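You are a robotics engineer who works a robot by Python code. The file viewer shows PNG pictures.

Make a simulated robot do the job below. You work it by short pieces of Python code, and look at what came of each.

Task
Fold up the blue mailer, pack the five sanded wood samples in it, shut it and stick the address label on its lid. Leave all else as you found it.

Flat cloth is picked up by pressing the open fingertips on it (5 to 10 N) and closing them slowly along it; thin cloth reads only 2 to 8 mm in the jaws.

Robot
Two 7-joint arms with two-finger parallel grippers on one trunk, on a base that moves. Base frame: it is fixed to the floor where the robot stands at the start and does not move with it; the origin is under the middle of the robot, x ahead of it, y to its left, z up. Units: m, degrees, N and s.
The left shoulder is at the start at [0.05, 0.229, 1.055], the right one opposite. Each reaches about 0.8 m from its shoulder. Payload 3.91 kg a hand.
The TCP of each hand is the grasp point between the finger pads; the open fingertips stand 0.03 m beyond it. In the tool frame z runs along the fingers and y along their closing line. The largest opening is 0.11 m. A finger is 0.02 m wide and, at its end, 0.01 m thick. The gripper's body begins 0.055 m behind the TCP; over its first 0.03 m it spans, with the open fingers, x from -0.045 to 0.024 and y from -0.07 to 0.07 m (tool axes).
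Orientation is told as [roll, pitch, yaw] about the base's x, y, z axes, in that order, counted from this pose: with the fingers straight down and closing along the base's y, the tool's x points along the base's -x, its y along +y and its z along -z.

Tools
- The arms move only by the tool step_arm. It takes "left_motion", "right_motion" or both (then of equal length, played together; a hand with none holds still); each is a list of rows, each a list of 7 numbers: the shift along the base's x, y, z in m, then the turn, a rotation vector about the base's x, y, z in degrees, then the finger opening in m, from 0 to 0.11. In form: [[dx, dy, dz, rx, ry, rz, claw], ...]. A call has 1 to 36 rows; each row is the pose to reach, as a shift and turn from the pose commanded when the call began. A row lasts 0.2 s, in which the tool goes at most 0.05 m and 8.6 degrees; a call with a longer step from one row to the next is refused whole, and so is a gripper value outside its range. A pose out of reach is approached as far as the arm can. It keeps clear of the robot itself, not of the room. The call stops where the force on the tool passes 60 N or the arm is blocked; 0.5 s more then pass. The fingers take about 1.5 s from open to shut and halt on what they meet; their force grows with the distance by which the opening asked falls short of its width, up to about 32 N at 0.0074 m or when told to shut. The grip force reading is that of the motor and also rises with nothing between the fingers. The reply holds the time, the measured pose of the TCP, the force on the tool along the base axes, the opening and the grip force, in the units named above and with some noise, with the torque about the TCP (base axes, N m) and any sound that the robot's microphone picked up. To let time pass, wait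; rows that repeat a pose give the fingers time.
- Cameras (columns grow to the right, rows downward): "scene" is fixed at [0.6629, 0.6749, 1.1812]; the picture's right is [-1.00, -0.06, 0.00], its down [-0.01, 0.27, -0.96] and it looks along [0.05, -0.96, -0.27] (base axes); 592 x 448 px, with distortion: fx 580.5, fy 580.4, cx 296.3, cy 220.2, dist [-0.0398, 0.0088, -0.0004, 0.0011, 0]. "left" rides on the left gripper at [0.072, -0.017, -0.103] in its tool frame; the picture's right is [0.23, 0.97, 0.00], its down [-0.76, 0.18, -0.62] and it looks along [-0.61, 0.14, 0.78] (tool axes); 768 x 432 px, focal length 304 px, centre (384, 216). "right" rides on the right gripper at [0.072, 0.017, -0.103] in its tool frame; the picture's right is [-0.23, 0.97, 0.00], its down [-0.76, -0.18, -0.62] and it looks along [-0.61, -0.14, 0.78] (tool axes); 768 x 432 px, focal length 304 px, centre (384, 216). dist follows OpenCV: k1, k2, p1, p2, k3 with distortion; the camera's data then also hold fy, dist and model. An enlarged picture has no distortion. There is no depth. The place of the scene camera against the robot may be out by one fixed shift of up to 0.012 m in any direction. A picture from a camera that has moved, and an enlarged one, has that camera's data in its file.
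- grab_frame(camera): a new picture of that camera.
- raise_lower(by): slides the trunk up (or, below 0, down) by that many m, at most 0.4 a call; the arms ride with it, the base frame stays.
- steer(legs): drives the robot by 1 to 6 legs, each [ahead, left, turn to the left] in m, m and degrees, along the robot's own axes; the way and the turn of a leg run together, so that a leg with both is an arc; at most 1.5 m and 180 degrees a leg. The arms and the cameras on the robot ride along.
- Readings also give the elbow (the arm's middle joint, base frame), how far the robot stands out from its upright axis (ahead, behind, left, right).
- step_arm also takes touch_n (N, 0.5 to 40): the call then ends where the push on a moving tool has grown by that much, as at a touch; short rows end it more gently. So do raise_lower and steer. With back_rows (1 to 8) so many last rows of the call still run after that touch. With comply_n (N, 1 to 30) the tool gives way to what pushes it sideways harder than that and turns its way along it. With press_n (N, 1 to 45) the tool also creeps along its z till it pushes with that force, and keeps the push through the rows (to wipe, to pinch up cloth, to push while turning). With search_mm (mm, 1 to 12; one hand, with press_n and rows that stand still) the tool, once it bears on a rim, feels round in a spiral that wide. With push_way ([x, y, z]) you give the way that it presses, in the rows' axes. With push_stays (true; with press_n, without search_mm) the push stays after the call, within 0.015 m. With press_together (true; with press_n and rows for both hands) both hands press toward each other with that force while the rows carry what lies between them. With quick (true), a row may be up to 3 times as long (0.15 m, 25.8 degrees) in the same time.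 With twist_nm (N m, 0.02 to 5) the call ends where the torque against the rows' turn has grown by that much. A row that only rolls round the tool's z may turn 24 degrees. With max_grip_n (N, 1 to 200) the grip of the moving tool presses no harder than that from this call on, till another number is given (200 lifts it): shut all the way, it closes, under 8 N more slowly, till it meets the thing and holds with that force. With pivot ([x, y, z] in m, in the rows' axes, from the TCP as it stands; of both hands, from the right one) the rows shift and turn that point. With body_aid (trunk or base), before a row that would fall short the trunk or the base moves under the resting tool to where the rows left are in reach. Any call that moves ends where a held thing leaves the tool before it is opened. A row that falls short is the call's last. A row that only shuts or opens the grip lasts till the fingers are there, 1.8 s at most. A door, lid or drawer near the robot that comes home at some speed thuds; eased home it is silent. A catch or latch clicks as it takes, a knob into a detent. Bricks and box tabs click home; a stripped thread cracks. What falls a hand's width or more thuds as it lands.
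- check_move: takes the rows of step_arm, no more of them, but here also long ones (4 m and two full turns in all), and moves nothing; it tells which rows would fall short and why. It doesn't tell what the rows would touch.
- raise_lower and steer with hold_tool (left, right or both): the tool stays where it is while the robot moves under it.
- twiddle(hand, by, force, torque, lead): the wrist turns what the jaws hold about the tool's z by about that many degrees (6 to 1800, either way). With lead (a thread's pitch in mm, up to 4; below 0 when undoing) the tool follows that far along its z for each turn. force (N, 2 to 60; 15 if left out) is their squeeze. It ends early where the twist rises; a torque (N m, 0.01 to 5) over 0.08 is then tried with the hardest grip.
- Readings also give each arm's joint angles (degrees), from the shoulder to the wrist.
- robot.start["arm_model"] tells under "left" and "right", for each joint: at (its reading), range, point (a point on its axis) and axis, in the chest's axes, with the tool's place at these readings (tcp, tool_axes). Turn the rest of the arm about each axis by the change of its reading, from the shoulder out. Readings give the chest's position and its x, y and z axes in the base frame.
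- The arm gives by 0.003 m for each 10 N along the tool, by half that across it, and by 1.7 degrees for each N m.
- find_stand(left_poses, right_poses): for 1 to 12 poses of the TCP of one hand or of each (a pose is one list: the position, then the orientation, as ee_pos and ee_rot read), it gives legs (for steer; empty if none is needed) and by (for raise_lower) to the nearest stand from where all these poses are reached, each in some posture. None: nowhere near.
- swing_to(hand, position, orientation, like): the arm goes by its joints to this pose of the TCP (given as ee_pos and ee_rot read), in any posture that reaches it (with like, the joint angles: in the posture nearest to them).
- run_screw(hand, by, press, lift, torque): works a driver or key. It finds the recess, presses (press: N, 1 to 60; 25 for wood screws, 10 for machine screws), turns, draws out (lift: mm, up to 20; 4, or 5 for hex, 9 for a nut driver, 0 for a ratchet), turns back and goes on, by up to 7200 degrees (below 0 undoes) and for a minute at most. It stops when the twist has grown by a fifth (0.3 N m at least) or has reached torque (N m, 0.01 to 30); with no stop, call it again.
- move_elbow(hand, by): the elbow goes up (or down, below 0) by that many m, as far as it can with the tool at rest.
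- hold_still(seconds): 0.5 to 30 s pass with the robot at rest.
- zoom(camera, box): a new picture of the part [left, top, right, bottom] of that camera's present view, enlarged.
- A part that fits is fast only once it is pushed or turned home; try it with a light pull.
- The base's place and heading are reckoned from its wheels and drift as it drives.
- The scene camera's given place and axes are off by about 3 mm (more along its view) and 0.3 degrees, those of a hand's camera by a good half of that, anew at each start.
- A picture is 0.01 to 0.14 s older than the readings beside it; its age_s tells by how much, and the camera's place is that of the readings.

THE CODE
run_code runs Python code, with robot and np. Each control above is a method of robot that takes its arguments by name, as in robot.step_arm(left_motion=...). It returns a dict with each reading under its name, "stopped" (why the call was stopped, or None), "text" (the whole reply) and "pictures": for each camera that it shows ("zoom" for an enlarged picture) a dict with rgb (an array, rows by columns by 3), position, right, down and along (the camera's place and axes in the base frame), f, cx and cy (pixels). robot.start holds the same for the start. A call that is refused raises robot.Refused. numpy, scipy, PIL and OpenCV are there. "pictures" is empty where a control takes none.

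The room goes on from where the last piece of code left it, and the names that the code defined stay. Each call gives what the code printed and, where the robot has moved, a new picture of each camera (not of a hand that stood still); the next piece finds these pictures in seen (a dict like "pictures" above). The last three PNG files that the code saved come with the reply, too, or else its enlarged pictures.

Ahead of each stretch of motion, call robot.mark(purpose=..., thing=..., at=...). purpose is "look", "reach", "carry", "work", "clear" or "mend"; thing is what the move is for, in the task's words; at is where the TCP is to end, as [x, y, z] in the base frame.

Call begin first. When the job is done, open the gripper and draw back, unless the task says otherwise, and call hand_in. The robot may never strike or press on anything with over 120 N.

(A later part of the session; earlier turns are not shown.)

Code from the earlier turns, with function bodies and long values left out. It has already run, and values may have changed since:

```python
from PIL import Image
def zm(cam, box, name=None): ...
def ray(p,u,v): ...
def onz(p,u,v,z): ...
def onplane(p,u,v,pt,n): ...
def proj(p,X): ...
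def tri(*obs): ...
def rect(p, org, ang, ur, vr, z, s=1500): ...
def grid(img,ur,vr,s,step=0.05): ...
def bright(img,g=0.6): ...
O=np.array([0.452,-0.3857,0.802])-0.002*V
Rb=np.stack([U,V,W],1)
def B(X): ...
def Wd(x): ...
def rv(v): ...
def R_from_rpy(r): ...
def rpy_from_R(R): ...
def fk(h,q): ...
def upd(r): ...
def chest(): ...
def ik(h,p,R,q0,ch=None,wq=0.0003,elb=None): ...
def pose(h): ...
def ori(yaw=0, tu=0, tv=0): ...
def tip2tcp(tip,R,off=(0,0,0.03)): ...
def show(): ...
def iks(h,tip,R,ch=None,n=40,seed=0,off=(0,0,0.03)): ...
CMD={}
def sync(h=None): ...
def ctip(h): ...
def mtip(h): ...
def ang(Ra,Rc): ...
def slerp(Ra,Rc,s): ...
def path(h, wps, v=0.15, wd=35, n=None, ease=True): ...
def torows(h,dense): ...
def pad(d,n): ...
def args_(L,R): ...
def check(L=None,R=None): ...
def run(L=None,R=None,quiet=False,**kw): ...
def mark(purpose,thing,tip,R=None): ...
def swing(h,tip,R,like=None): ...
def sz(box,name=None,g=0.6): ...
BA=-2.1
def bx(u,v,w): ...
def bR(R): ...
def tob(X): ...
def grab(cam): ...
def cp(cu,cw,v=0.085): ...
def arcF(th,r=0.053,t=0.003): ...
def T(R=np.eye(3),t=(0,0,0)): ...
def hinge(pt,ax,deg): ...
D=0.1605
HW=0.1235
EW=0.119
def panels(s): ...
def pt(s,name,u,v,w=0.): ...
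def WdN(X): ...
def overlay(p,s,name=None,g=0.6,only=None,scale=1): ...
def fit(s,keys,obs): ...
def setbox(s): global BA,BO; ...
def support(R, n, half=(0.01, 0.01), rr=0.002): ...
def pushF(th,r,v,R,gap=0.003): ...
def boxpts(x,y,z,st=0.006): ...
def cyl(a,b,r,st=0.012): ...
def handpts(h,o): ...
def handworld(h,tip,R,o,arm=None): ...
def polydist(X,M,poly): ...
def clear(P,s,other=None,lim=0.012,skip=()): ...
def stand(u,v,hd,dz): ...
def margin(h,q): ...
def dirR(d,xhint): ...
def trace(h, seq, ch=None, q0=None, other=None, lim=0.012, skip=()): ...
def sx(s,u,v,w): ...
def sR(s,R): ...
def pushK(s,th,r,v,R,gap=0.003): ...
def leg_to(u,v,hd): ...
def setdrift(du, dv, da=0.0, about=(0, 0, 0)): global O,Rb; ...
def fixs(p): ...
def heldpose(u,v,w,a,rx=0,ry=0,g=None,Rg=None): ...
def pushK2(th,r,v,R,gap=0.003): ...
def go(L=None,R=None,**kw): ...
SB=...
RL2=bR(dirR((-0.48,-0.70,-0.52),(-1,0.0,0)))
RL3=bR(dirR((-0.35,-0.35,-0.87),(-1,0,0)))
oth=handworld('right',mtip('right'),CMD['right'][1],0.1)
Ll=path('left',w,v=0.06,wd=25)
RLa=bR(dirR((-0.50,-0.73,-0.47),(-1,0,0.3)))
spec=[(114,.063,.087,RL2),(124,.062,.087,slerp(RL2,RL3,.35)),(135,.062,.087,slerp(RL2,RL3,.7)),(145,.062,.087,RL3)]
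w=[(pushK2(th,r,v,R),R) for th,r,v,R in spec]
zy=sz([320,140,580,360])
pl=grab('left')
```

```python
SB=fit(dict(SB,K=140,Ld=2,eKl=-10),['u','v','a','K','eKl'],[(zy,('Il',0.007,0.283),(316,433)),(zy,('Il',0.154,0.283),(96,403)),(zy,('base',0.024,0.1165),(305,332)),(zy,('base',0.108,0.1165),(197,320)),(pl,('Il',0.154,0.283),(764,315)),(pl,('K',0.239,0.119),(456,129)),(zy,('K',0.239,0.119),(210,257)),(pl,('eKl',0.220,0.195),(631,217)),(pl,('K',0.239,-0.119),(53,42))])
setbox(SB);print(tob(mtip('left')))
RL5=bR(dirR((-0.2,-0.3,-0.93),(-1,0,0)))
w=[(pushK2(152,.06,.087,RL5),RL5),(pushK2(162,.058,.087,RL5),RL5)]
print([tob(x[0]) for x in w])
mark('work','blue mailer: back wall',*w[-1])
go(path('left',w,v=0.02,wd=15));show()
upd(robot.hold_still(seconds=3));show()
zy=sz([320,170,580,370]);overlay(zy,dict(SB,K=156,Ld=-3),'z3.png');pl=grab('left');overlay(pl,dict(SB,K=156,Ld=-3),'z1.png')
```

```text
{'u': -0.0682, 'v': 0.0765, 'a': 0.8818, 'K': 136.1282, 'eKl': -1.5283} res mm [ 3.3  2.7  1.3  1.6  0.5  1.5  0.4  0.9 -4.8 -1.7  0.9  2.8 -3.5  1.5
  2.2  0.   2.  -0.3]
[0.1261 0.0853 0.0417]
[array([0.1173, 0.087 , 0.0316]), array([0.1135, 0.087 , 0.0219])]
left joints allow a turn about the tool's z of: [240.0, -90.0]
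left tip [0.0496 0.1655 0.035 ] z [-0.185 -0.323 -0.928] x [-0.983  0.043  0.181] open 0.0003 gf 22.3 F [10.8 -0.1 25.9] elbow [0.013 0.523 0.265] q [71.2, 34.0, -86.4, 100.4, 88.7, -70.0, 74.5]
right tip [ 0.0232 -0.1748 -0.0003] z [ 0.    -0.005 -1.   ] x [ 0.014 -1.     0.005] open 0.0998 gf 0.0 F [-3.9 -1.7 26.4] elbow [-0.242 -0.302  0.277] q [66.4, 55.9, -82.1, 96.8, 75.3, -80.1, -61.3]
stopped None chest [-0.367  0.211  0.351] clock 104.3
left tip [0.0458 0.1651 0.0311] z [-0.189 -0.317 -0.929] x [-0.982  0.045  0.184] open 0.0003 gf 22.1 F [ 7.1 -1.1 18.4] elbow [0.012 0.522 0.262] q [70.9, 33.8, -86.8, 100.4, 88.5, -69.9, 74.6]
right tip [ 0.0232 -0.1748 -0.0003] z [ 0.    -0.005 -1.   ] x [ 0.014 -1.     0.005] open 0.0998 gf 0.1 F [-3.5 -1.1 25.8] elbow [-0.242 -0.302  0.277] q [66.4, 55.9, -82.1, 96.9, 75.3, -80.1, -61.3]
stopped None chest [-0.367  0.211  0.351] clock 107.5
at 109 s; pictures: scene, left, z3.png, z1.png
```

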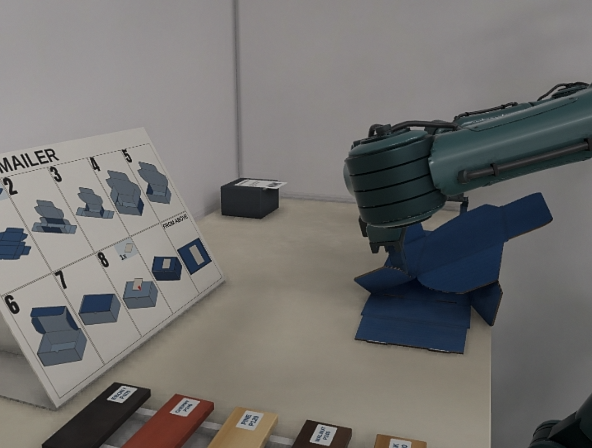

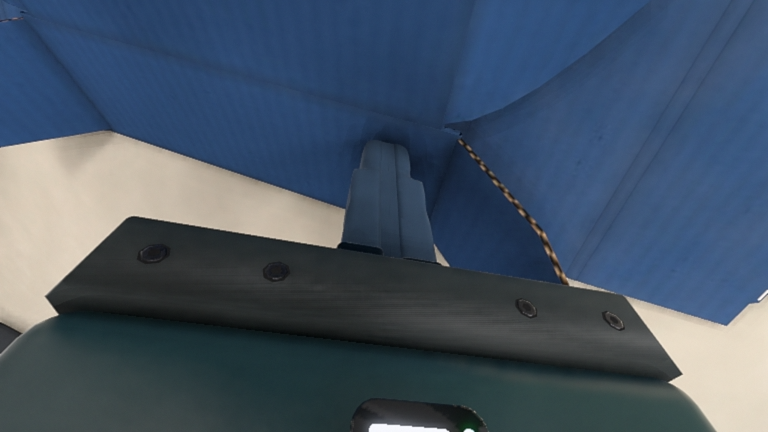

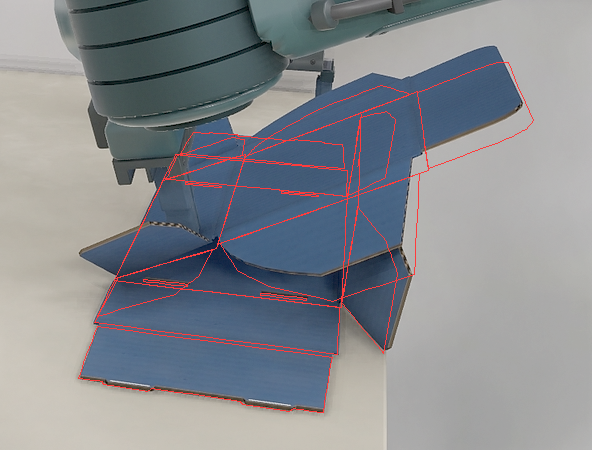

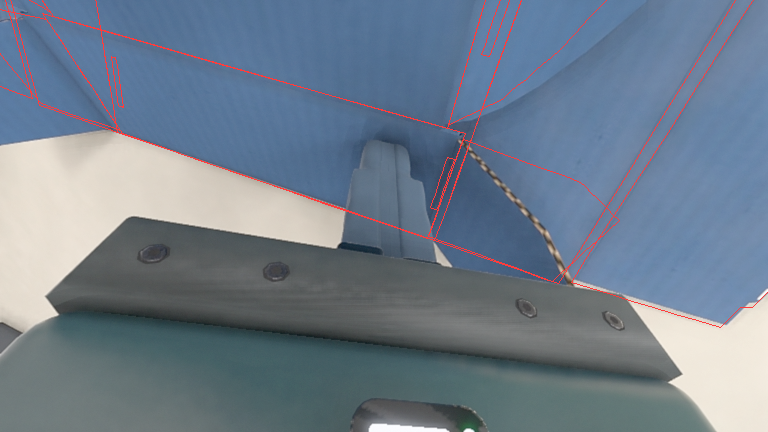

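```python
sync('left');CMD['left'][2]=0
tc=bx(0.1135,0.087,0.0219)
t=ctip('left')+[-0.002,0,-0.010]
go(path('left',[(t,RL5)],v=0.012));show()
upd(robot.hold_still(seconds=3));show()
zy=sz([320,170,580,370]);overlay(zy,dict(SB,K=156,Ld=-3,eKl=-50),'z3.png')
```

```text
left joints allow a turn about the tool's z of: [240.0, -100.0]
left tip [0.0413 0.1656 0.0221] z [-0.2   -0.303 -0.932] x [-0.98   0.048  0.194] open 0.0003 gf 22.1 F [ 2.3  0.3 20.9] elbow [0.013 0.518 0.258] q [70.2, 33.0, -87.4, 99.6, 88.2, -70.2, 74.4]
right tip [ 0.0233 -0.1748 -0.0003] z [ 0.    -0.005 -1.   ] x [ 0.014 -1.     0.005] open 0.0998 gf 0.2 F [-2.2 -1.8 26.5] elbow [-0.24  -0.303  0.275] q [66.4, 55.8, -82.1, 96.8, 75.3, -80.1, -61.3]
stopped None chest [-0.368  0.211  0.351] clock 112.9
left tip [0.0417 0.1644 0.0206] z [-0.203 -0.299 -0.932] x [-0.979  0.048  0.198] open 0.0003 gf 22.1 F [ 1.3 -0.6 18.7] elbow [0.013 0.518 0.258] q [70.1, 32.9, -87.5, 99.6, 88.1, -70.1, 74.5]
right tip [ 0.0233 -0.1748 -0.0003] z [ 0.    -0.005 -1.   ] x [ 0.014 -1.     0.005] open 0.0998 gf 0.1 F [-3.4 -1.5 26.1] elbow [-0.24  -0.303  0.275] q [66.4, 55.8, -82.1, 96.8, 75.3, -80.1, -61.3]
stopped None chest [-0.368  0.211  0.351] clock 116.2
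at 116 s; pictures: scene, left, z3.png
```

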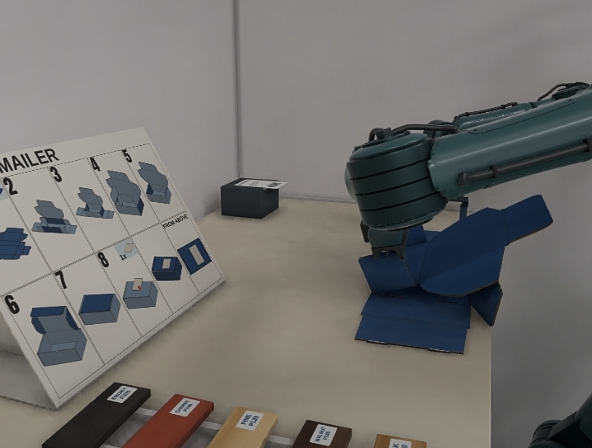

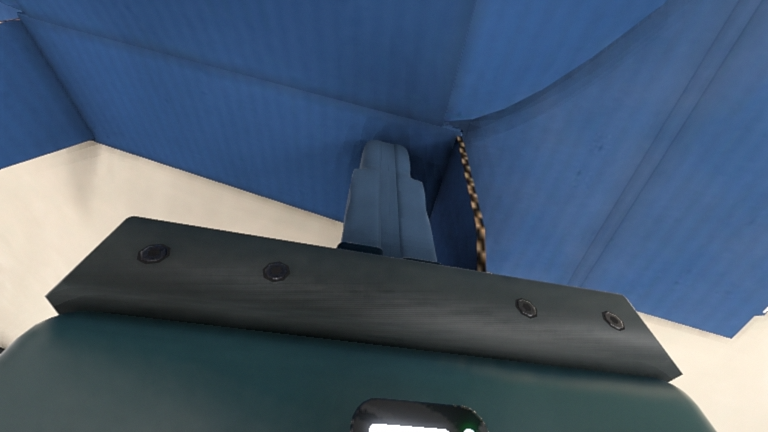

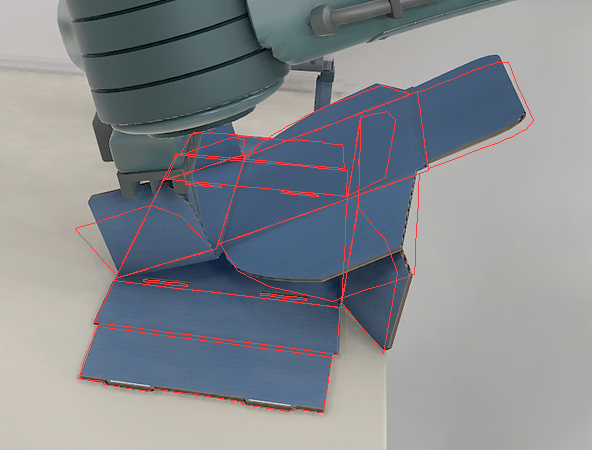

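```python
RL2=bR(dirR((-0.52,-0.66,-0.54),(-1,0.0,0)))
spec=[(150,.06,.087,RL5),(138,.062,.087,slerp(RL5,RL2,.3)),(125,.063,.087,slerp(RL5,RL2,.6)),(110,.064,.087,RL2),(95,.064,.087,RL2),(76,.064,.087,RL2)]
trace('left',[(th,pushK2(th,r,v,R),R,0,dict(SB,K=max(th,84),Ld=-3,eKl=-40)) for th,r,v,R in spec],lim=0.01)
w=[(pushK2(th,r,v,R),R) for th,r,v,R in spec]
mark('clear','blue mailer: back wall',*w[-1])
go(path('left',w,v=0.05,wd=25));show()
zy=sz([280,70,560,370]);overlay(zy,dict(SB,K=86,Ld=-3,eKl=-35,eKr=-35),'z3.png');pl=grab('left');overlay(pl,dict(SB,K=86,Ld=-3,eKl=-35,eKr=-35),'z1.png')
```

```text
150 q [ 71  33 -87  99  89 -71  74] m43  elb [0.01 0.52 0.27] tip-K:0
138 q [ 67  36 -81  96  99 -69  60] m46  elb [0.   0.54 0.25] tip-K:0
125 q [ 63  37 -75  89 109 -70  45] m44  elb [-0.01  0.54  0.24] tip-K:0 tip-Ld:8 body-eKl:6
110 q [ 57  34 -68  76 121 -77  27] m37  elb [-0.01  0.53  0.21] tip-K:0 tip-Ld:4 body-eKl:2
95 q [ 59  32 -68  71 121 -79  25] m35  elb [-0.01  0.52  0.22] tip-K:0 tip-Ld:3 body-eKl:6
76 q [ 60  28 -68  62 121 -82  20] m32  elb [-0.    0.5   0.21] tip-K:8 body-eKl:9
left joints allow a turn about the tool's z of: [190.0, -160.0]
left tip [0.113  0.1658 0.0387] z [-0.518 -0.658 -0.546] x [-0.855  0.395  0.335] open 0.0003 gf 22.1 F [-0.4 -0.5  0.2] elbow [0.001 0.499 0.21 ] q [59.8, 28.1, -70.4, 61.9, 122.3, -81.3, 19.1]
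right tip [ 0.0233 -0.1749 -0.0003] z [ 0.    -0.007 -1.   ] x [ 0.012 -1.     0.007] open 0.0998 gf 0.0 F [-5.  -1.3 26.9] elbow [-0.241 -0.303  0.276] q [66.6, 56.0, -82.0, 97.1, 75.5, -80.4, -61.2]
stopped None chest [-0.365  0.21   0.348] clock 120.1
at 120 s; pictures: scene, left, z3.png, z1.png
```

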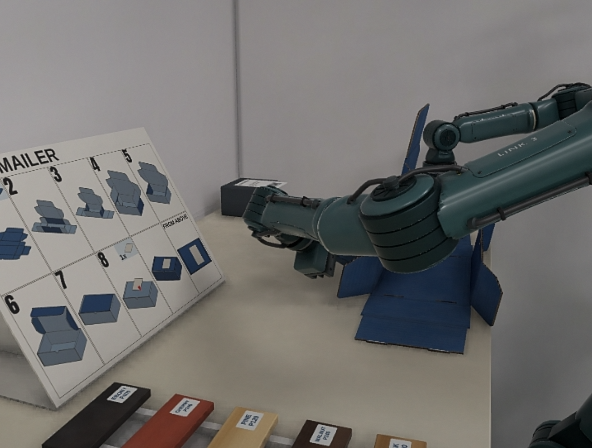

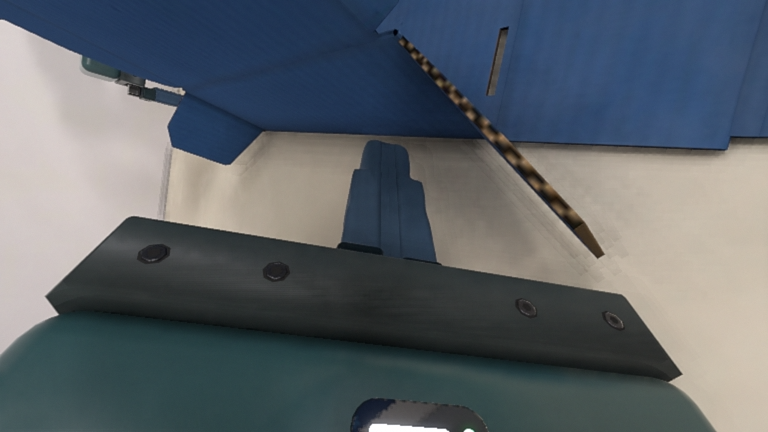

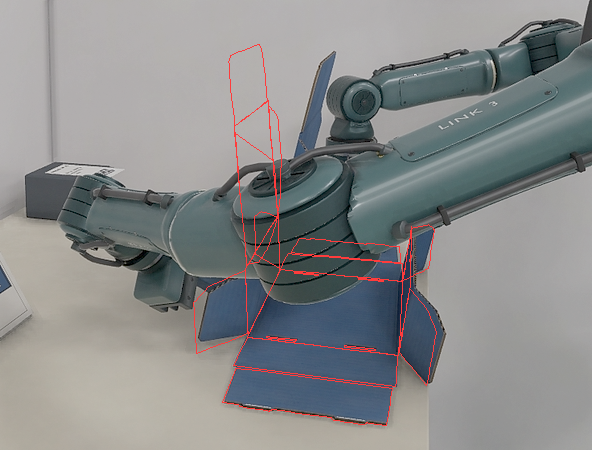

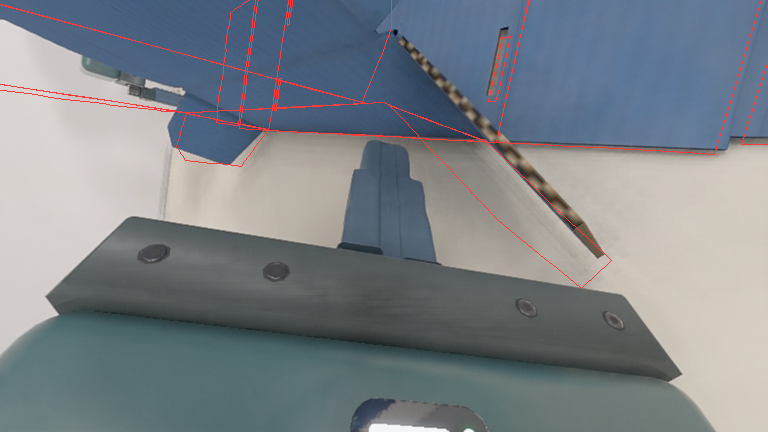

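```python
SB=fit(dict(SB,K=100,Ld=0,eKl=-38,eKr=-38,F=86),['u','v','a','K','Ld','eKl','eKr','F','eFl'],[(zy,('Il',0.007,0.283),(388,423)),(zy,('Il',0.154,0.283),(225,402)),(zy,('base',0.024,0.1165),(380,352)),(zy,('base',0.140,0.1165),(262,338)),(pl,('base',0.108,0.1165),(505,27)),(pl,('base',0.140,0.1165),(491,95)),(pl,('Sl',D,0.200),(727,149)),(pl,('K',0.239,0.119),(397,32)),(pl,('eKl',0.220,0.195),(584,221)),(pl,('eKl',0.163,0.195),(604,255)),(pl,('eKr',0.163,-0.195),(229,165)),(zy,('Tk',0.463,-0.097),(335,51)),(zy,('eKl',0.163,0.195),(198,341)),(zy,('eFl',-0.058,0.195),(443,333)),(zy,('eFl',-0.002,0.195),(428,383)),(zy,('F',-0.0765,0.119),(409,288))])
setbox(SB);overlay(zy,SB,'z3.png');overlay(pl,SB,'z1.png')
pr=grab('right');overlay(pr,SB,'z2.png')
```

```text
{'u': -0.0691, 'v': 0.0763, 'a': 1.196, 'K': 102.4486, 'Ld': -1.67, 'eKl': -37.5134, 'eKr': -37.2457, 'F': 86.6965, 'eFl': -22.7929} res mm [ 1.3  2.9  0.4  1.1 -3.5 -2.   7.  -0.5  2.1  4.1  1.7  2.  -4.1 -0.4
  2.  -1.3  0.6 -0.1  0.4  2.1  2.2  0.2  0.  -0.1 -0.3  1.  -3.1 -0.5
  3.1  2.8  2.  -2.3]
at 120 s; pictures: z3.png, z1.png, z2.png
```

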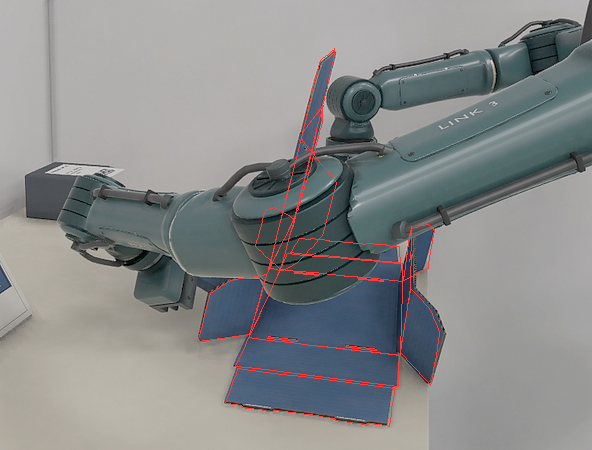

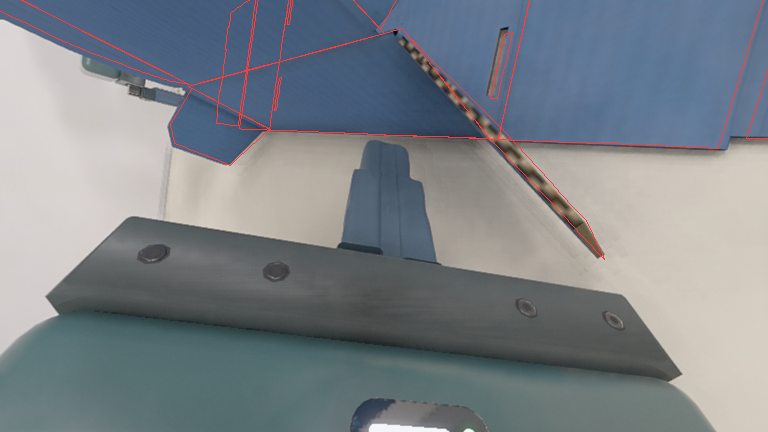

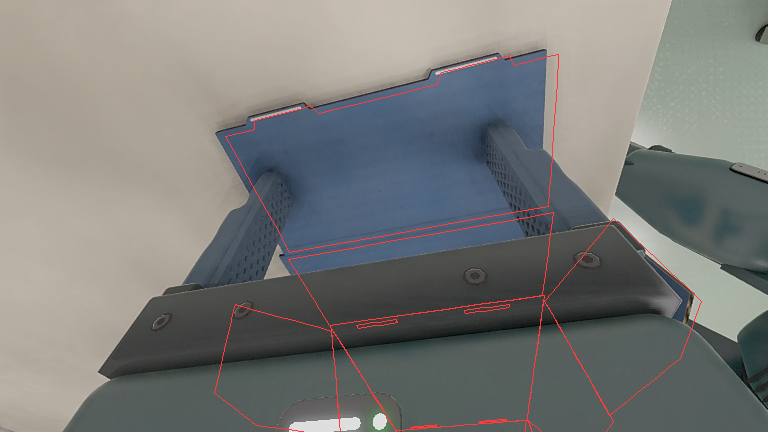

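```python
def rectB(p,ur,vr,w=0.0,s=4000,name=None,step=0.01):
    a_=rect(p,Wd(bx(0,0,0)),np.degrees(np.arctan2(Rb[1,0],Rb[0,0]))+BA,ur,vr,O[2]+w,s);im=grid(bright(a_),ur,vr,s,step)
    if name: im.save(name)
z=zm('right',[190,20,600,280])
rectB(z,(-0.01,0.18),(-0.31,-0.17),-0.0003,5000,'z1.png')
rectB(pl,(0.08,0.2),(0.09,0.24),0.0,5000,'z2.png')
```

```text
at 120 s; pictures: z1.png, z2.png
```

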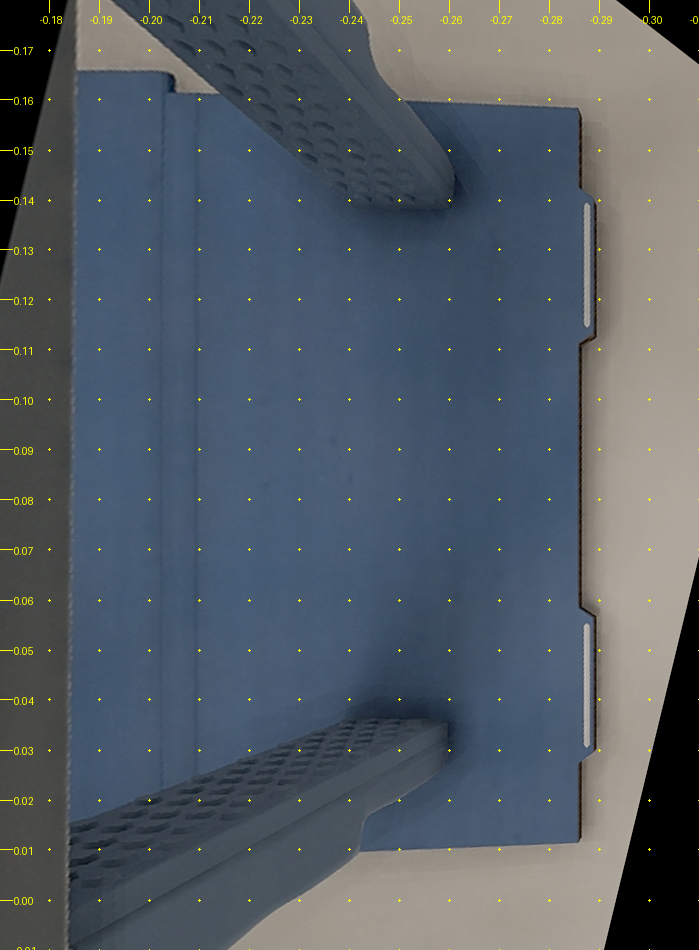

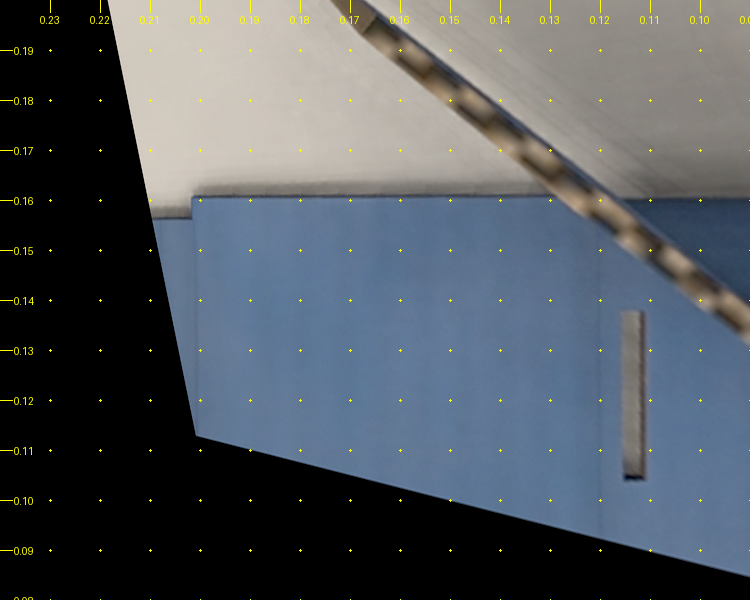

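```python
_old=panels
def panels(s):
    P=_old(s);g=lambda k:s.get(k,0.);Tb=P['base'][0]
    for n,sg in(('l',1),('r',-1)):
        m=lambda L:[(a,b*sg) for a,b in L]
        Ts=Tb@hinge((0,sg*HW,-0.0015),(sg,0,0),g('S'+n));P['S'+n]=(Ts,m([(0.0005,HW),(0.0005,0.2025),(D,0.2025),(D,HW)]))
        Tp=Ts@hinge((0,sg*.2025,-0.0015),(sg,0,0),g('I'+n)/2);Ti=Tp@hinge((0,sg*.209,-0.0015),(sg,0,0),g('I'+n)/2)
        P['I'+n]=(Ti,m([(0.004,.209),(0.007,.286),(0.023,.286),(0.025,.289),(0.052,.289),(0.054,.286),(0.1065,.286),(0.108,.289),(0.136,.289),(0.138,.286),(0.154,.286),(0.157,.209)]))
    return P
SB=fit(SB,['u','v','a','K'],[(zy,('Il',0.007,0.286),(388,423)),(zy,('Il',0.154,0.286),(225,402)),(zy,('base',0.024,0.1165),(380,352)),(zy,('base',0.140,0.1165),(262,338)),(pl,('base',0.108,0.1165),(505,27)),(pl,('base',0.140,0.1165),(491,95)),(pl,('Sl',D,0.2045),(727,149)),(pl,('K',0.239,0.119),(397,32)),(pr,('Ir',0.007,-0.286),(546,50)),(pr,('Ir',0.154,-0.286),(216,132))])
setbox(SB)
def azR(az,tilt,roll):
    # hand comes from azimuth az (deg from +u toward +v, box frame), tilt from vertical; roll 0: camera to the hand's counter-clockwise side
    a=np.radians(az);t=np.radians(tilt);back=np.array([np.cos(a)*np.sin(t),np.sin(a)*np.sin(t),np.cos(t)])
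    return bR(dirR(-back,(-np.sin(a),np.cos(a),0))@rv([0,0,roll]))
def pushE(s,name,e,r,w,R,gap=0.003):
    sg=1 if name[-1]=='l' else -1;t=dict(s);t[name]=e;M=panels(t)[name][0]
    u=D+w if name[1]=='K' else -w
    X=(M@np.array([u,sg*(EW+r),-gap,1]))[:3];n=M[:3,2]
    return X-support(R,n)
def minclear(h,tip,R,o,s,skiptip=(),other=None):
    P=handworld(h,tip,R,o);PN=panels(s);best=(1,'')
    for k,X in P.items():
        X=X[::2]
        for n,(M,poly) in PN.items():
            if n.startswith('s') or (k in('tip','fing') and n in skiptip): continue
            d=polydist(X,M,poly).min()
            if d<best[0]: best=(d,k+'-'+n)
        d=X[:,2].min()+0.003
        if d<best[0]: best=(d,k+'-table')
    return best
for e,azs in[(-37,(40,55,70)),(20,(60,80,100)),(70,(80,100,120)),(110,(100,120,140)),(155,(120,135,150,165))]:
    s=dict(SB,K=102 if e<10 else 92,eKl=e);res=[]
    for az in azs:
        for tilt in(35,45,55):
            for roll in(-40,0,40):
                R=azR(az,tilt,roll);d,n=minclear('left',pushE(s,'eKl',e,0.06,0.03,R),R,0,s,('eKl',));res.append((round(d*1000),az,tilt,roll,n))
    res.sort(reverse=True);print(e,res[:7])
```

```text
{'u': -0.0676, 'v': 0.0742, 'a': 1.5848, 'K': 102.1897} res mm [ 1.8  3.4  0.5  2.  -4.2 -2.9  6.4 -1.   0.1  5.3  0.3  2.9  3.5  0.1
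  0.7  0.2  2.4 -3.9 -1.1 -1. ]
-37 [(38, 70, 55, 0, 'tip-table'), (38, 70, 45, 0, 'tip-table'), (38, 55, 55, 0, 'tip-table'), (38, 55, 45, 0, 'tip-table'), (38, 55, 35, 0, 'tip-table'), (37, 70, 35, 0, 'brk-eKl'), (33, 40, 55, 0, 'tip-table')]
20 [(20, 80, 35, -40, 'tip-Sl'), (20, 60, 35, 40, 'tip-Sl'), (19, 100, 45, 40, 'tip-Sl'), (19, 100, 45, -40, 'tip-Sl'), (19, 80, 45, 40, 'tip-Sl'), (19, 80, 45, -40, 'tip-Sl'), (19, 60, 45, 40, 'tip-Sl')]
70 [(18, 120, 45, 40, 'tip-Sl'), (17, 120, 55, 40, 'tip-Sl'), (16, 120, 55, -40, 'tip-Sl'), (16, 120, 45, -40, 'body-wl'), (16, 120, 35, 40, 'body-wl'), (15, 100, 55, 40, 'tip-Sl'), (14, 100, 45, 40, 'tip-Sl')]
110 [(14, 140, 35, 40, 'tip-base'), (14, 140, 35, 0, 'body-wl'), (13, 140, 45, 0, 'body-eFl'), (12, 140, 45, 40, 'cam-eFl'), (11, 120, 35, 40, 'body-wl'), (9, 140, 55, 0, 'body-eFl'), (8, 120, 55, 0, 'body-wl')]
155 [(16, 150, 35, 0, 'body-F'), (15, 165, 35, 0, 'body-F'), (15, 135, 45, 0, 'tip-base'), (14, 165, 35, 40, 'tip-base'), (14, 150, 35, 40, 'tip-base'), (14, 135, 35, 0, 'body-Ld'), (13, 135, 55, 0, 'tip-base')]
at 120 s; pictures: none, as the robot has not moved
```

```python
def earpt(name,e,r,h,R,du=0.,gap=0.003):
    sg=1 if name[-1]=='l' else -1;f=-1 if name[1]=='K' else 1;a=np.radians(e)
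    d=np.array([f*np.sin(a),sg*np.cos(a),0]);n=np.array([f*np.cos(a),-sg*np.sin(a),0])
    c=np.array([(D if f<0 else 0)+du,sg*EW,0])+d*r-n*gap
    t=bx(*c)-support(R,rv([0,0,BA])@n);t[2]=h;return t
specK=[(-42,.06,.035,55,48),(-20,.06,.026,58,45),(0,.06,.016,65,42),(20,.06,.015,80,40),(45,.06,.015,102,40),(70,.06,.016,122,40),(90,.06,.018,132,38),(110,.06,.02,140,37),(132,.06,.022,145,36),(155,.06,.024,147,36)]
wK=[];seq=[]
for e_,r,h,az,tl in specK:
    R=azR(az,tl,0);du=-0.006 if e_<-10 else -0.002
    wK.append((earpt('eKl',e_,r,h,R,du),R));seq.append((e_,wK[-1][0],R,0,dict(SB,K=104 if e_<5 else 94,eKl=e_)))
oth=handworld('right',mtip('right'),CMD['right'][1],0.1)
trace('left',seq,lim=0.014,other=oth)
print(tob(ctip('left')),tob(wK[0][0]))
```

```text
-42 q [ 59  38 -69  71 116 -79   1] m35  elb [-0.01  0.55  0.22] tip-eKl:0 fing-eKl:2
-20 q [ 57  44 -69  80 113 -75   5] m40  elb [-0.03  0.58  0.23] tip-eKl:0 fing-eKl:8
0 q [ 55  50 -70  90 109 -67  14] m48  elb [-0.05  0.61  0.23] tip-eKl:2 tip-Sl:11 tip-table:12 fing-eKl:13
20 q [ 51  57 -72 105  98 -53  36] m39  elb [-0.07  0.64  0.24] tip-eKl:0 tip-Sl:8 tip-table:12 fing-eKl:6
45 q [ 41  61 -67 121  67 -44  79] m22  elb [-0.1   0.66  0.23] tip-eKl:0 tip-Sl:8 tip-table:12 fing-eKl:6 body-wl:13
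70 q [ 28  54 -59 131  34 -56 116] m12  elb [-0.12  0.64  0.18] tip-eKl:0 tip-Sl:9 tip-table:13 fing-eKl:7 body-wl:3
90 q [ 27  45 -60 132  23 -71 128] m11  elb [-0.11  0.6   0.15] tip-eKl:0 tip-Sl:11 fing-eKl:7 body-wl:0
110 q [ 28  36 -61 131  17 -81 136] m13  elb [-0.11  0.56  0.12] tip-base:13 tip-eKl:0 tip-Sl:13 fing-eKl:8 body-wl:12
132 q [ 30  29 -61 127  15 -87 139] m17  elb [-0.1   0.53  0.11] tip-eKl:0 fing-eKl:8 body-eFl:13 body-wl:13
155 q [ 32  23 -62 121  13 -89 140] m22  elb [-0.09  0.49  0.11] tip-eKl:0 fing-eKl:8 body-F:13 body-Ld:14
[0.1831 0.0865 0.0387] [0.2018 0.1511 0.035 ]
at 120 s; pictures: none, as the robot has not moved
```

```python
for e_,r,h in [(20,.06,.015),(45,.06,.015),(70,.06,.016),(90,.06,.018),(110,.06,.02),(132,.06,.022),(155,.06,.024)]:
    s=dict(SB,K=96,eKl=e_);res=[]
    for az in range(int(max(60,e_*0.5+50)),int(min(175,e_+85)),10):
        for tilt in(34,42,50):
            for roll in(-20,0,20,40):
                R=azR(az,tilt,roll);tip=earpt('eKl',e_,r,h,R,-0.002)
                P=handworld('left',tip,R,0);PN=panels(s);best=(1,'')
                for k in('fing','brk','body','cam','wrist'):
                    for n in('K','Ld','wl','eKl','eFl','F','Sl','Il'):
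                        if k=='fing' and n in('eKl','Sl'): continue
                        d=polydist(P[k][::3],*PN[n]).min()
                        if d<best[0]: best=(d,k+'-'+n)
                res.append((round(best[0]*1000),az,tilt,roll))
    res.sort(reverse=True);print(e_,res[:12])
```

```text
20 [(33, 60, 42, 40), (31, 70, 42, 40), (31, 60, 42, 20), (31, 60, 34, 0), (30, 60, 34, 40), (29, 80, 42, 40), (29, 70, 42, 20), (29, 70, 34, 0), (29, 60, 50, 40), (29, 60, 34, 20), (28, 80, 42, 20), (28, 70, 34, 20)]
45 [(29, 72, 42, 40), (26, 72, 42, -20), (25, 102, 42, -20), (25, 82, 50, 40), (25, 82, 42, -20), (24, 112, 42, -20), (24, 92, 42, -20), (24, 72, 50, 40), (23, 122, 42, -20), (22, 72, 50, 20), (21, 122, 50, 40), (21, 112, 50, 40)]
70 [(23, 95, 42, 40), (22, 115, 50, 40), (22, 105, 50, 40), (22, 95, 50, 40), (22, 85, 50, 40), (22, 85, 42, 40), (19, 125, 42, 40), (17, 145, 50, 0), (17, 135, 50, 0), (17, 115, 42, 40), (17, 105, 42, 40), (16, 125, 50, 40)]
90 [(24, 105, 50, 40), (23, 95, 50, 40), (20, 145, 42, 20), (19, 115, 50, 40), (18, 155, 34, 20), (17, 165, 34, 40), (16, 165, 42, 40), (16, 145, 42, 40), (16, 135, 50, 20), (15, 145, 34, 20), (15, 135, 42, 20), (15, 115, 42, 40)]
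110 [(21, 165, 34, 40), (20, 145, 42, 20), (17, 135, 42, 40), (16, 155, 42, 40), (15, 155, 34, 20), (15, 145, 50, 20), (15, 145, 42, 40), (15, 105, 50, 20), (14, 155, 34, 40), (14, 145, 34, 40), (14, 135, 50, 20), (14, 135, 42, 20)]
132 [(26, 156, 34, 40), (19, 146, 34, 40), (19, 146, 34, 20), (19, 136, 42, 20), (19, 126, 50, 0), (17, 166, 34, 40), (17, 156, 34, 20), (17, 146, 42, 40), (17, 136, 50, 0), (16, 136, 42, 40), (15, 146, 42, 20), (14, 136, 50, 20)]
155 [(22, 157, 34, 40), (20, 167, 34, 40), (19, 157, 34, 20), (19, 147, 34, 20), (17, 147, 42, 20), (15, 167, 34, 20), (14, 147, 42, 40), (14, 137, 50, 0), (13, 157, 42, 40), (13, 137, 50, 20), (13, 137, 42, 0), (12, 147, 50, 20)]
at 120 s; pictures: none, as the robot has not moved
```

```python
specK=[(-42,.06,.035,55,46,5),(-20,.06,.026,55,44,15),(0,.06,.017,57,42,25),(20,.06,.016,63,42,35),(45,.06,.016,77,42,40),(70,.06,.017,97,44,40),(90,.06,.019,115,45,40),(110,.06,.021,135,42,38),(132,.06,.023,150,35,35),(155,.06,.025,155,34,32)]
wK=[];seq=[]
for e_,r,h,az,tl,ro in specK:
    R=azR(az,tl,ro);du=-0.006 if e_<-10 else -0.002
    wK.append((earpt('eKl',e_,r,h,R,du),R));seq.append((e_,wK[-1][0],R,0,dict(SB,K=104 if e_<5 else 95,eKl=e_)))
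trace('left',seq,lim=0.012,other=oth)
Ll=path('left',[(bx(0.203,0.12,0.037),)]+wK[:6],v=0.07,wd=30);print(len(Ll))
mark('work','blue mailer: back left ear',*wK[5])
go(Ll);show()
zy=sz([280,70,560,370]);overlay(zy,dict(SB,K=94,eKl=70),'z3.png');pl=grab('left');overlay(pl,dict(SB,K=94,eKl=70),'z1.png')
```

```text
-42 q [ 60  39 -69  72 114 -79  -3] m35  elb [-0.01  0.55  0.23] tip-eKl:0 fing-eKl:3
-20 q [ 58  42 -69  78 112 -78 -12] m37  elb [-0.02  0.57  0.23] tip-eKl:0 fing-eKl:7
0 q [ 55  45 -69  84 109 -74 -17] m40  elb [-0.04  0.59  0.22] tip-eKl:1 tip-table:11
20 q [ 52  50 -68  94 106 -67 -19] m47  elb [-0.05  0.61  0.22] tip-eKl:0 tip-Sl:6 tip-table:10 fing-eKl:8
45 q [ 47  57 -69 108  97 -53  -4] m35  elb [-0.08  0.64  0.23] tip-eKl:0 tip-Sl:6 tip-table:10 fing-eKl:10
70 q [ 36  59 -64 122  69 -42  33] m21  elb [-0.11  0.65  0.21] tip-eKl:0 tip-Sl:7 tip-table:10 fing-eKl:11
90 q [ 22  51 -55 130  36 -51  66] m13  elb [-0.13  0.63  0.16] tip-eKl:0 tip-Sl:9 fing-eKl:11
110 q [ 18  36 -54 132  13 -74  88] m11  elb [-0.14  0.57  0.1 ] tip-base:11 tip-eKl:0 fing-eKl:9
132 q [ 21  20 -54 126   6 -94  99] m18  elb [-0.13  0.49  0.08] tip-eKl:0 fing-eKl:7
155 q [ 23  14 -53 120   4 -98 104] m17  elb [-0.13  0.46  0.07] tip-eKl:0 fing-eKl:6
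19
left joints allow a turn about the tool's z of: [300.0, -180.0]
left tip [0.0383 0.232  0.0195] z [ 0.122 -0.681 -0.722] x [-0.823  0.337 -0.457] open 0.0003 gf 22.6 F [ 6.1 12.2  5.1] elbow [-0.099  0.654  0.233] q [42.8, 61.1, -71.2, 122.0, 68.8, -38.9, 34.9]
right tip [ 0.0232 -0.178   0.0004] z [ 0.    -0.017 -1.   ] x [ 0.024 -1.     0.017] open 0.0996 gf 0.1 F [-2.2 -8.6 25.5] elbow [-0.242 -0.303  0.276] q [66.7, 56.0, -82.2, 96.9, 74.9, -80.5, -62.1]
stopped None chest [-0.364  0.21   0.349] clock 124.6
at 125 s; pictures: scene, right, left, z3.png, z1.png
```

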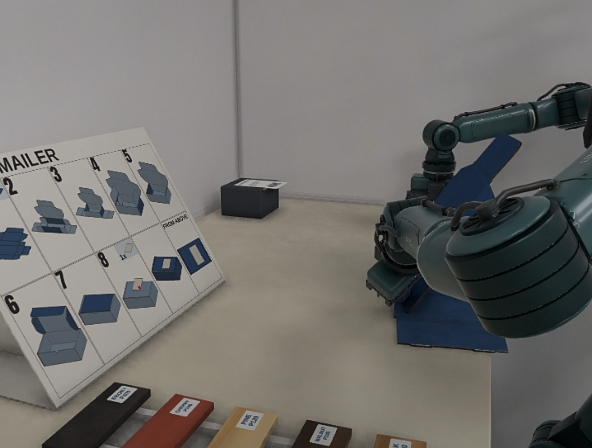

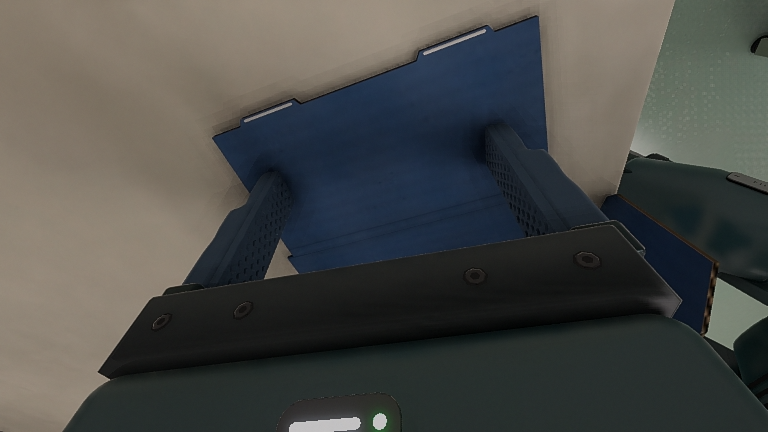

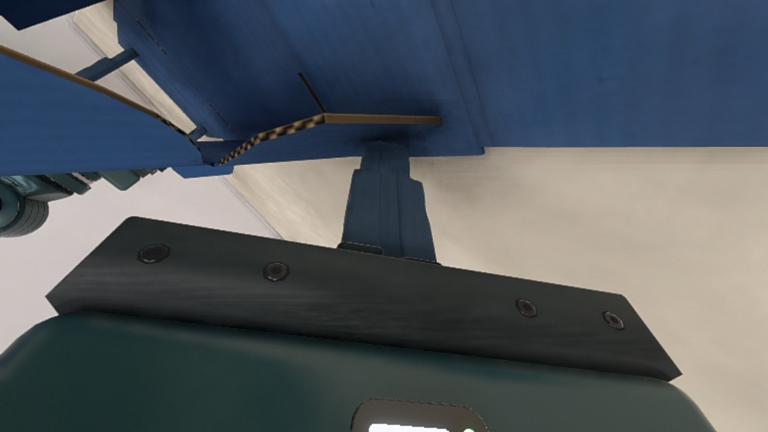

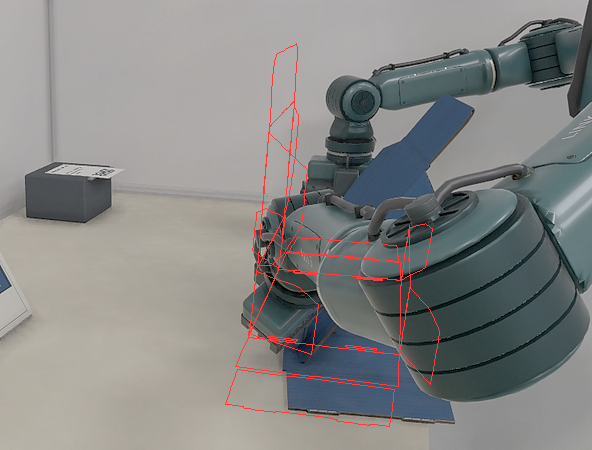

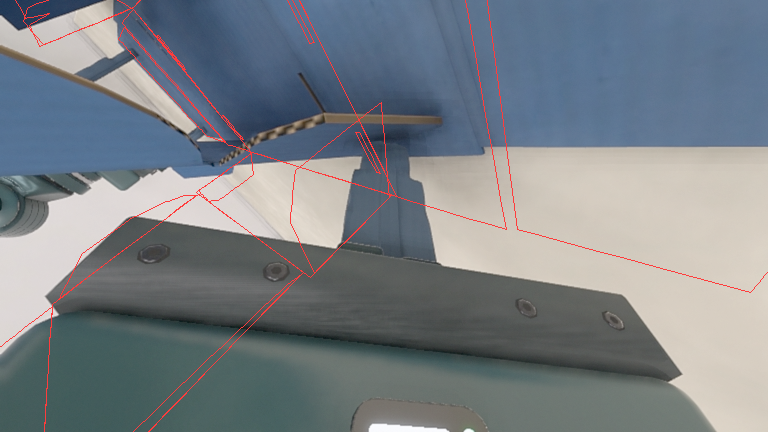

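```python
t=ctip('left')+[0.052,0.022,0.012]
Rn=azR(70,42,25)
mark('mend','blue mailer: back left ear',t,Rn)
go(path('left',[(t,Rn)],v=0.05,wd=20));show()
zy=sz([300,70,580,370],'z3.png');pl=grab('left');pr=grab('right');Image.fromarray(bright(pl['rgb'])).save('z1.png')
```

```text
left joints allow a turn about the tool's z of: [170.0, -180.0]
left tip [0.0863 0.2503 0.0311] z [-0.232 -0.637 -0.735] x [-0.759  0.591 -0.272] open 0.0003 gf 22.3 F [-0.5  0.4  0.7] elbow [-0.055  0.615  0.234] q [53.2, 52.0, -69.0, 96.1, 106.8, -63.3, -2.3]
right tip [ 0.0233 -0.1775  0.0004] z [ 0.002 -0.014 -1.   ] x [ 0.021 -1.     0.014] open 0.0996 gf 0.1 F [-3.  -6.6 26.4] elbow [-0.242 -0.304  0.277] q [66.5, 55.9, -82.2, 96.8, 74.9, -80.3, -61.7]
stopped None chest [-0.365  0.209  0.351] clock 126.5
at 127 s; pictures: scene, left, z3.png, z1.png
```

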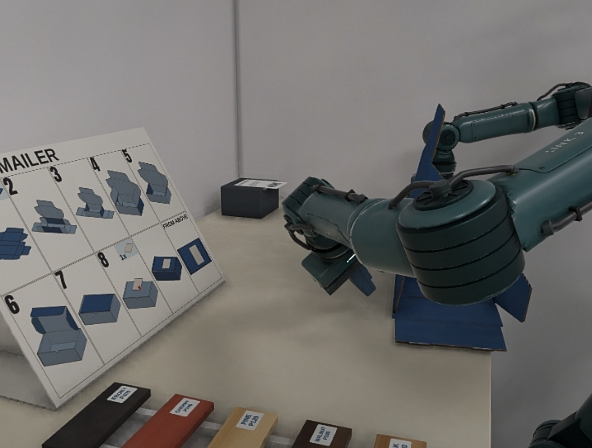

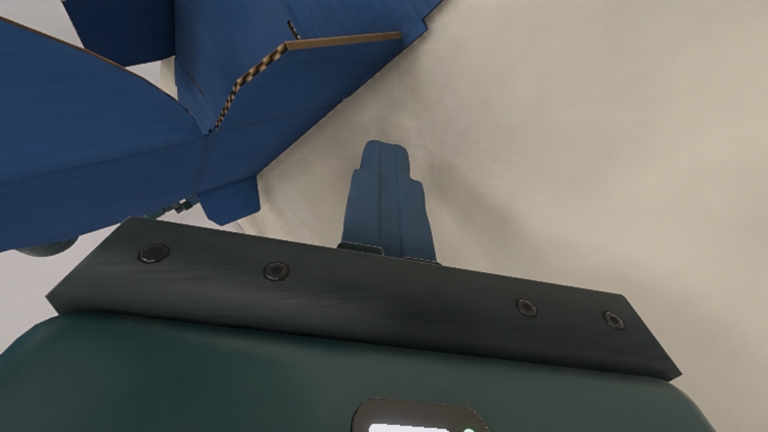

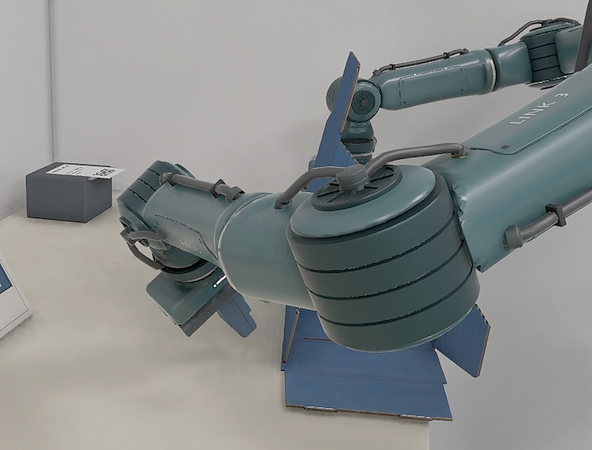

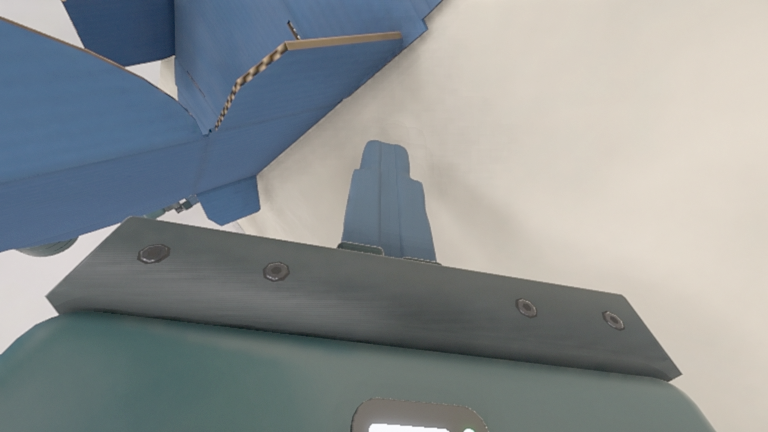

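```python
SB=fit(dict(SB,a=8,u=-0.1,K=100,eKl=5),['u','v','a','K','Ld','eKl','F'],[(zy,('Il',0.007,0.286),(451,419)),(zy,('Il',0.154,0.286),(285,404)),(pl,('Sl',D,0.2045),(427,28)),(pl,('K',0.239,0.119),(214,129)),(pl,('eKl',0.220,0.195),(286,41)),(pl,('eKl',0.163,0.195),(400,33)),(pr,('Ir',0.007,-0.286),(538,15)),(pr,('Ir',0.154,-0.286),(213,137)),(zy,('Tk',0.463,-0.097),(351,52)),(zy,('eFl',-0.058,0.195),(489,325)),(zy,('eFl',-0.002,0.195),(475,377))])
setbox(SB);overlay(zy,SB,'z3.png');overlay(pl,SB,'z1.png')
```

```text
{'u': -0.0904, 'v': 0.0531, 'a': 7.7347, 'K': 103.5349, 'Ld': -1.3536, 'eKl': 4.0752, 'F': 86.2708} res mm [ 2.7  4.4  1.   4.9  1.4  2.7 -0.7  1.8  0.  -1.7  3.8  0.4  1.1 -4.2
 -2.7 -0.6 -0.   0.  -2.6  2.1  1.6  2.7]
at 127 s; pictures: z3.png, z1.png
```

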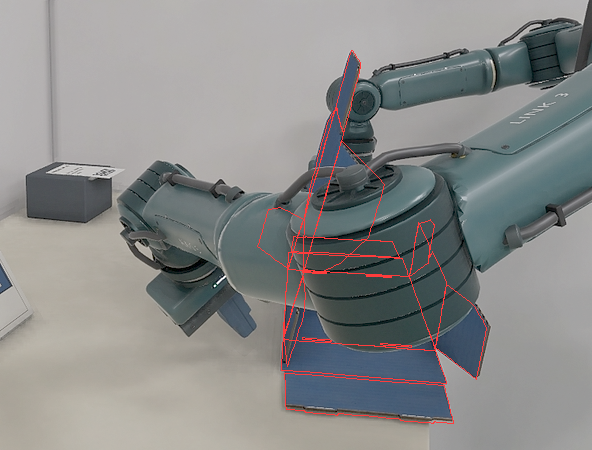

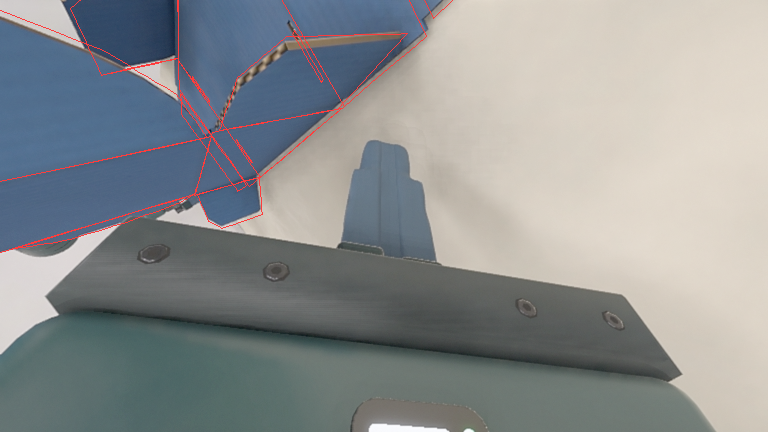

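```python
RF=bR(ori(90));t0=tob(ctip('right'));print(t0)
w=[(bx(t0[0],t0[1],0.012),None,0.1),(bx(0.05,-0.22,0.022),RF,0.05),(bx(0.048,-0.13,0.022),RF,0.04),(bx(0.06,-0.075,0.015),RF,0.05),(bx(0.091,-0.065,0.006),RF,0.085)]
Rr=path('right',w,v=0.1)
trace('right',[(i,t,R,o,SB) for i,(t,R,o) in enumerate(Rr)],lim=0.012,skip=('base','Sr','Ir'))
print(clear(handworld('right',*Rr[-1]),dict(SB,K=90),lim=0.012,skip=('base',)))
```

```text
[ 0.0815 -0.2412 -0.004 ]
0 q [ 67  56 -82  97  76 -81 -60] m34  elb [-0.24 -0.3   0.28] tip-table:9
1 q [ 67  57 -82 100  76 -82 -61] m33  elb [-0.25 -0.31  0.28] 
2 q [ 67  59 -82 103  76 -82 -61] m33  elb [-0.25 -0.31  0.29] 
3 q [ 67  60 -82 106  76 -82 -62] m33  elb [-0.26 -0.31  0.29] 
4 q [ 67  60 -82 108  76 -82 -61] m32  elb [-0.26 -0.31  0.29] 
5 q [ 67  59 -82 111  75 -83 -58] m32  elb [-0.26 -0.31  0.28] 
6 q [ 67  57 -83 112  74 -84 -54] m31  elb [-0.25 -0.3   0.28] 
7 q [ 67  55 -83 114  73 -84 -51] m29  elb [-0.24 -0.3   0.28] 
8 q [ 67  53 -83 115  72 -85 -47] m28  elb [-0.23 -0.29  0.27] 
9 q [ 66  50 -84 116  71 -86 -44] m28  elb [-0.22 -0.29  0.27] body-Ld:11 body-wr:11 wrist-Tk:10
10 q [ 66  47 -84 115  71 -87 -41] m28  elb [-0.2  -0.28  0.26] body-Ld:8 body-wr:8 wrist-Tk:6
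11 q [ 66  43 -85 115  70 -87 -38] m27  elb [-0.19 -0.26  0.26] body-Ld:4 body-wr:10 wrist-Ld:12 wrist-Tk:2
12 q [ 66  41 -85 112  70 -87 -39] m27  elb [-0.18 -0.26  0.25] body-Ld:0 wrist-Ld:1 wrist-Tk:0 fore-Ld:9 fore-Tk:5
13 q [ 66  38 -85 109  70 -87 -39] m28  elb [-0.17 -0.25  0.25] tip-table:11 fing-K:4 fing-Ld:5 brk-K:0 brk-Ld:0 body-Ld:0 wrist-Ld:0 wrist-Tk:0 wrist-wr:12 fore-Ld:2 fore-Tk:0
14 q [ 66  37 -85 107  70 -87 -40] m28  elb [-0.17 -0.24  0.25] tip-K:9 tip-table:9 fing-K:0 fing-Ld:5 brk-K:0 brk-Ld:0 body-Ld:0 wrist-Ld:0 wrist-Tk:0 wrist-wr:12 fore-Ld:1 fore-Tk:1 fore-wr:9
['tip-table:9', 'brk-K:7', 'brk-Ld:7', 'body-Ld:0']
at 127 s; pictures: none, as the robot has not moved
```

```python
mark('mend','blue mailer: back wall',bx(0.091,-0.065,0),RF)
go(R=Rr,quiet=True)
go(R=path('right',[(bx(0.091,-0.065,-0.009),RF)],v=0.025));show()
zy=sz([300,70,580,370]);pl=grab('left');pr=grab('right');s_=dict(SB,K=90)
overlay(zy,s_,'z3.png');overlay(pl,s_,'z1.png');overlay(pr,s_,'z2.png')
```

```text
right joints allow a turn about the tool's z of: [230.0, -130.0]
left tip [0.086  0.2486 0.0298] z [-0.229 -0.636 -0.737] x [-0.76   0.59  -0.272] open 0.0003 gf 22.3 F [-0.3  0.6 -0.4] elbow [-0.056  0.616  0.228] q [53.1, 52.0, -69.0, 96.2, 106.7, -63.1, -2.3]
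right tip [0.0075 0.0004 0.001 ] z [ 0.003 -0.007 -1.   ] x [ 0.139 -0.99   0.007] open 0.0846 gf 0.0 F [-10.5  -5.   43.2] elbow [-0.165 -0.245  0.246] q [65.7, 36.9, -84.8, 107.0, 68.7, -86.8, -40.1]
stopped None chest [-0.367  0.209  0.351] clock 130.9
at 131 s; pictures: scene, right, z3.png, z1.png, z2.png
```

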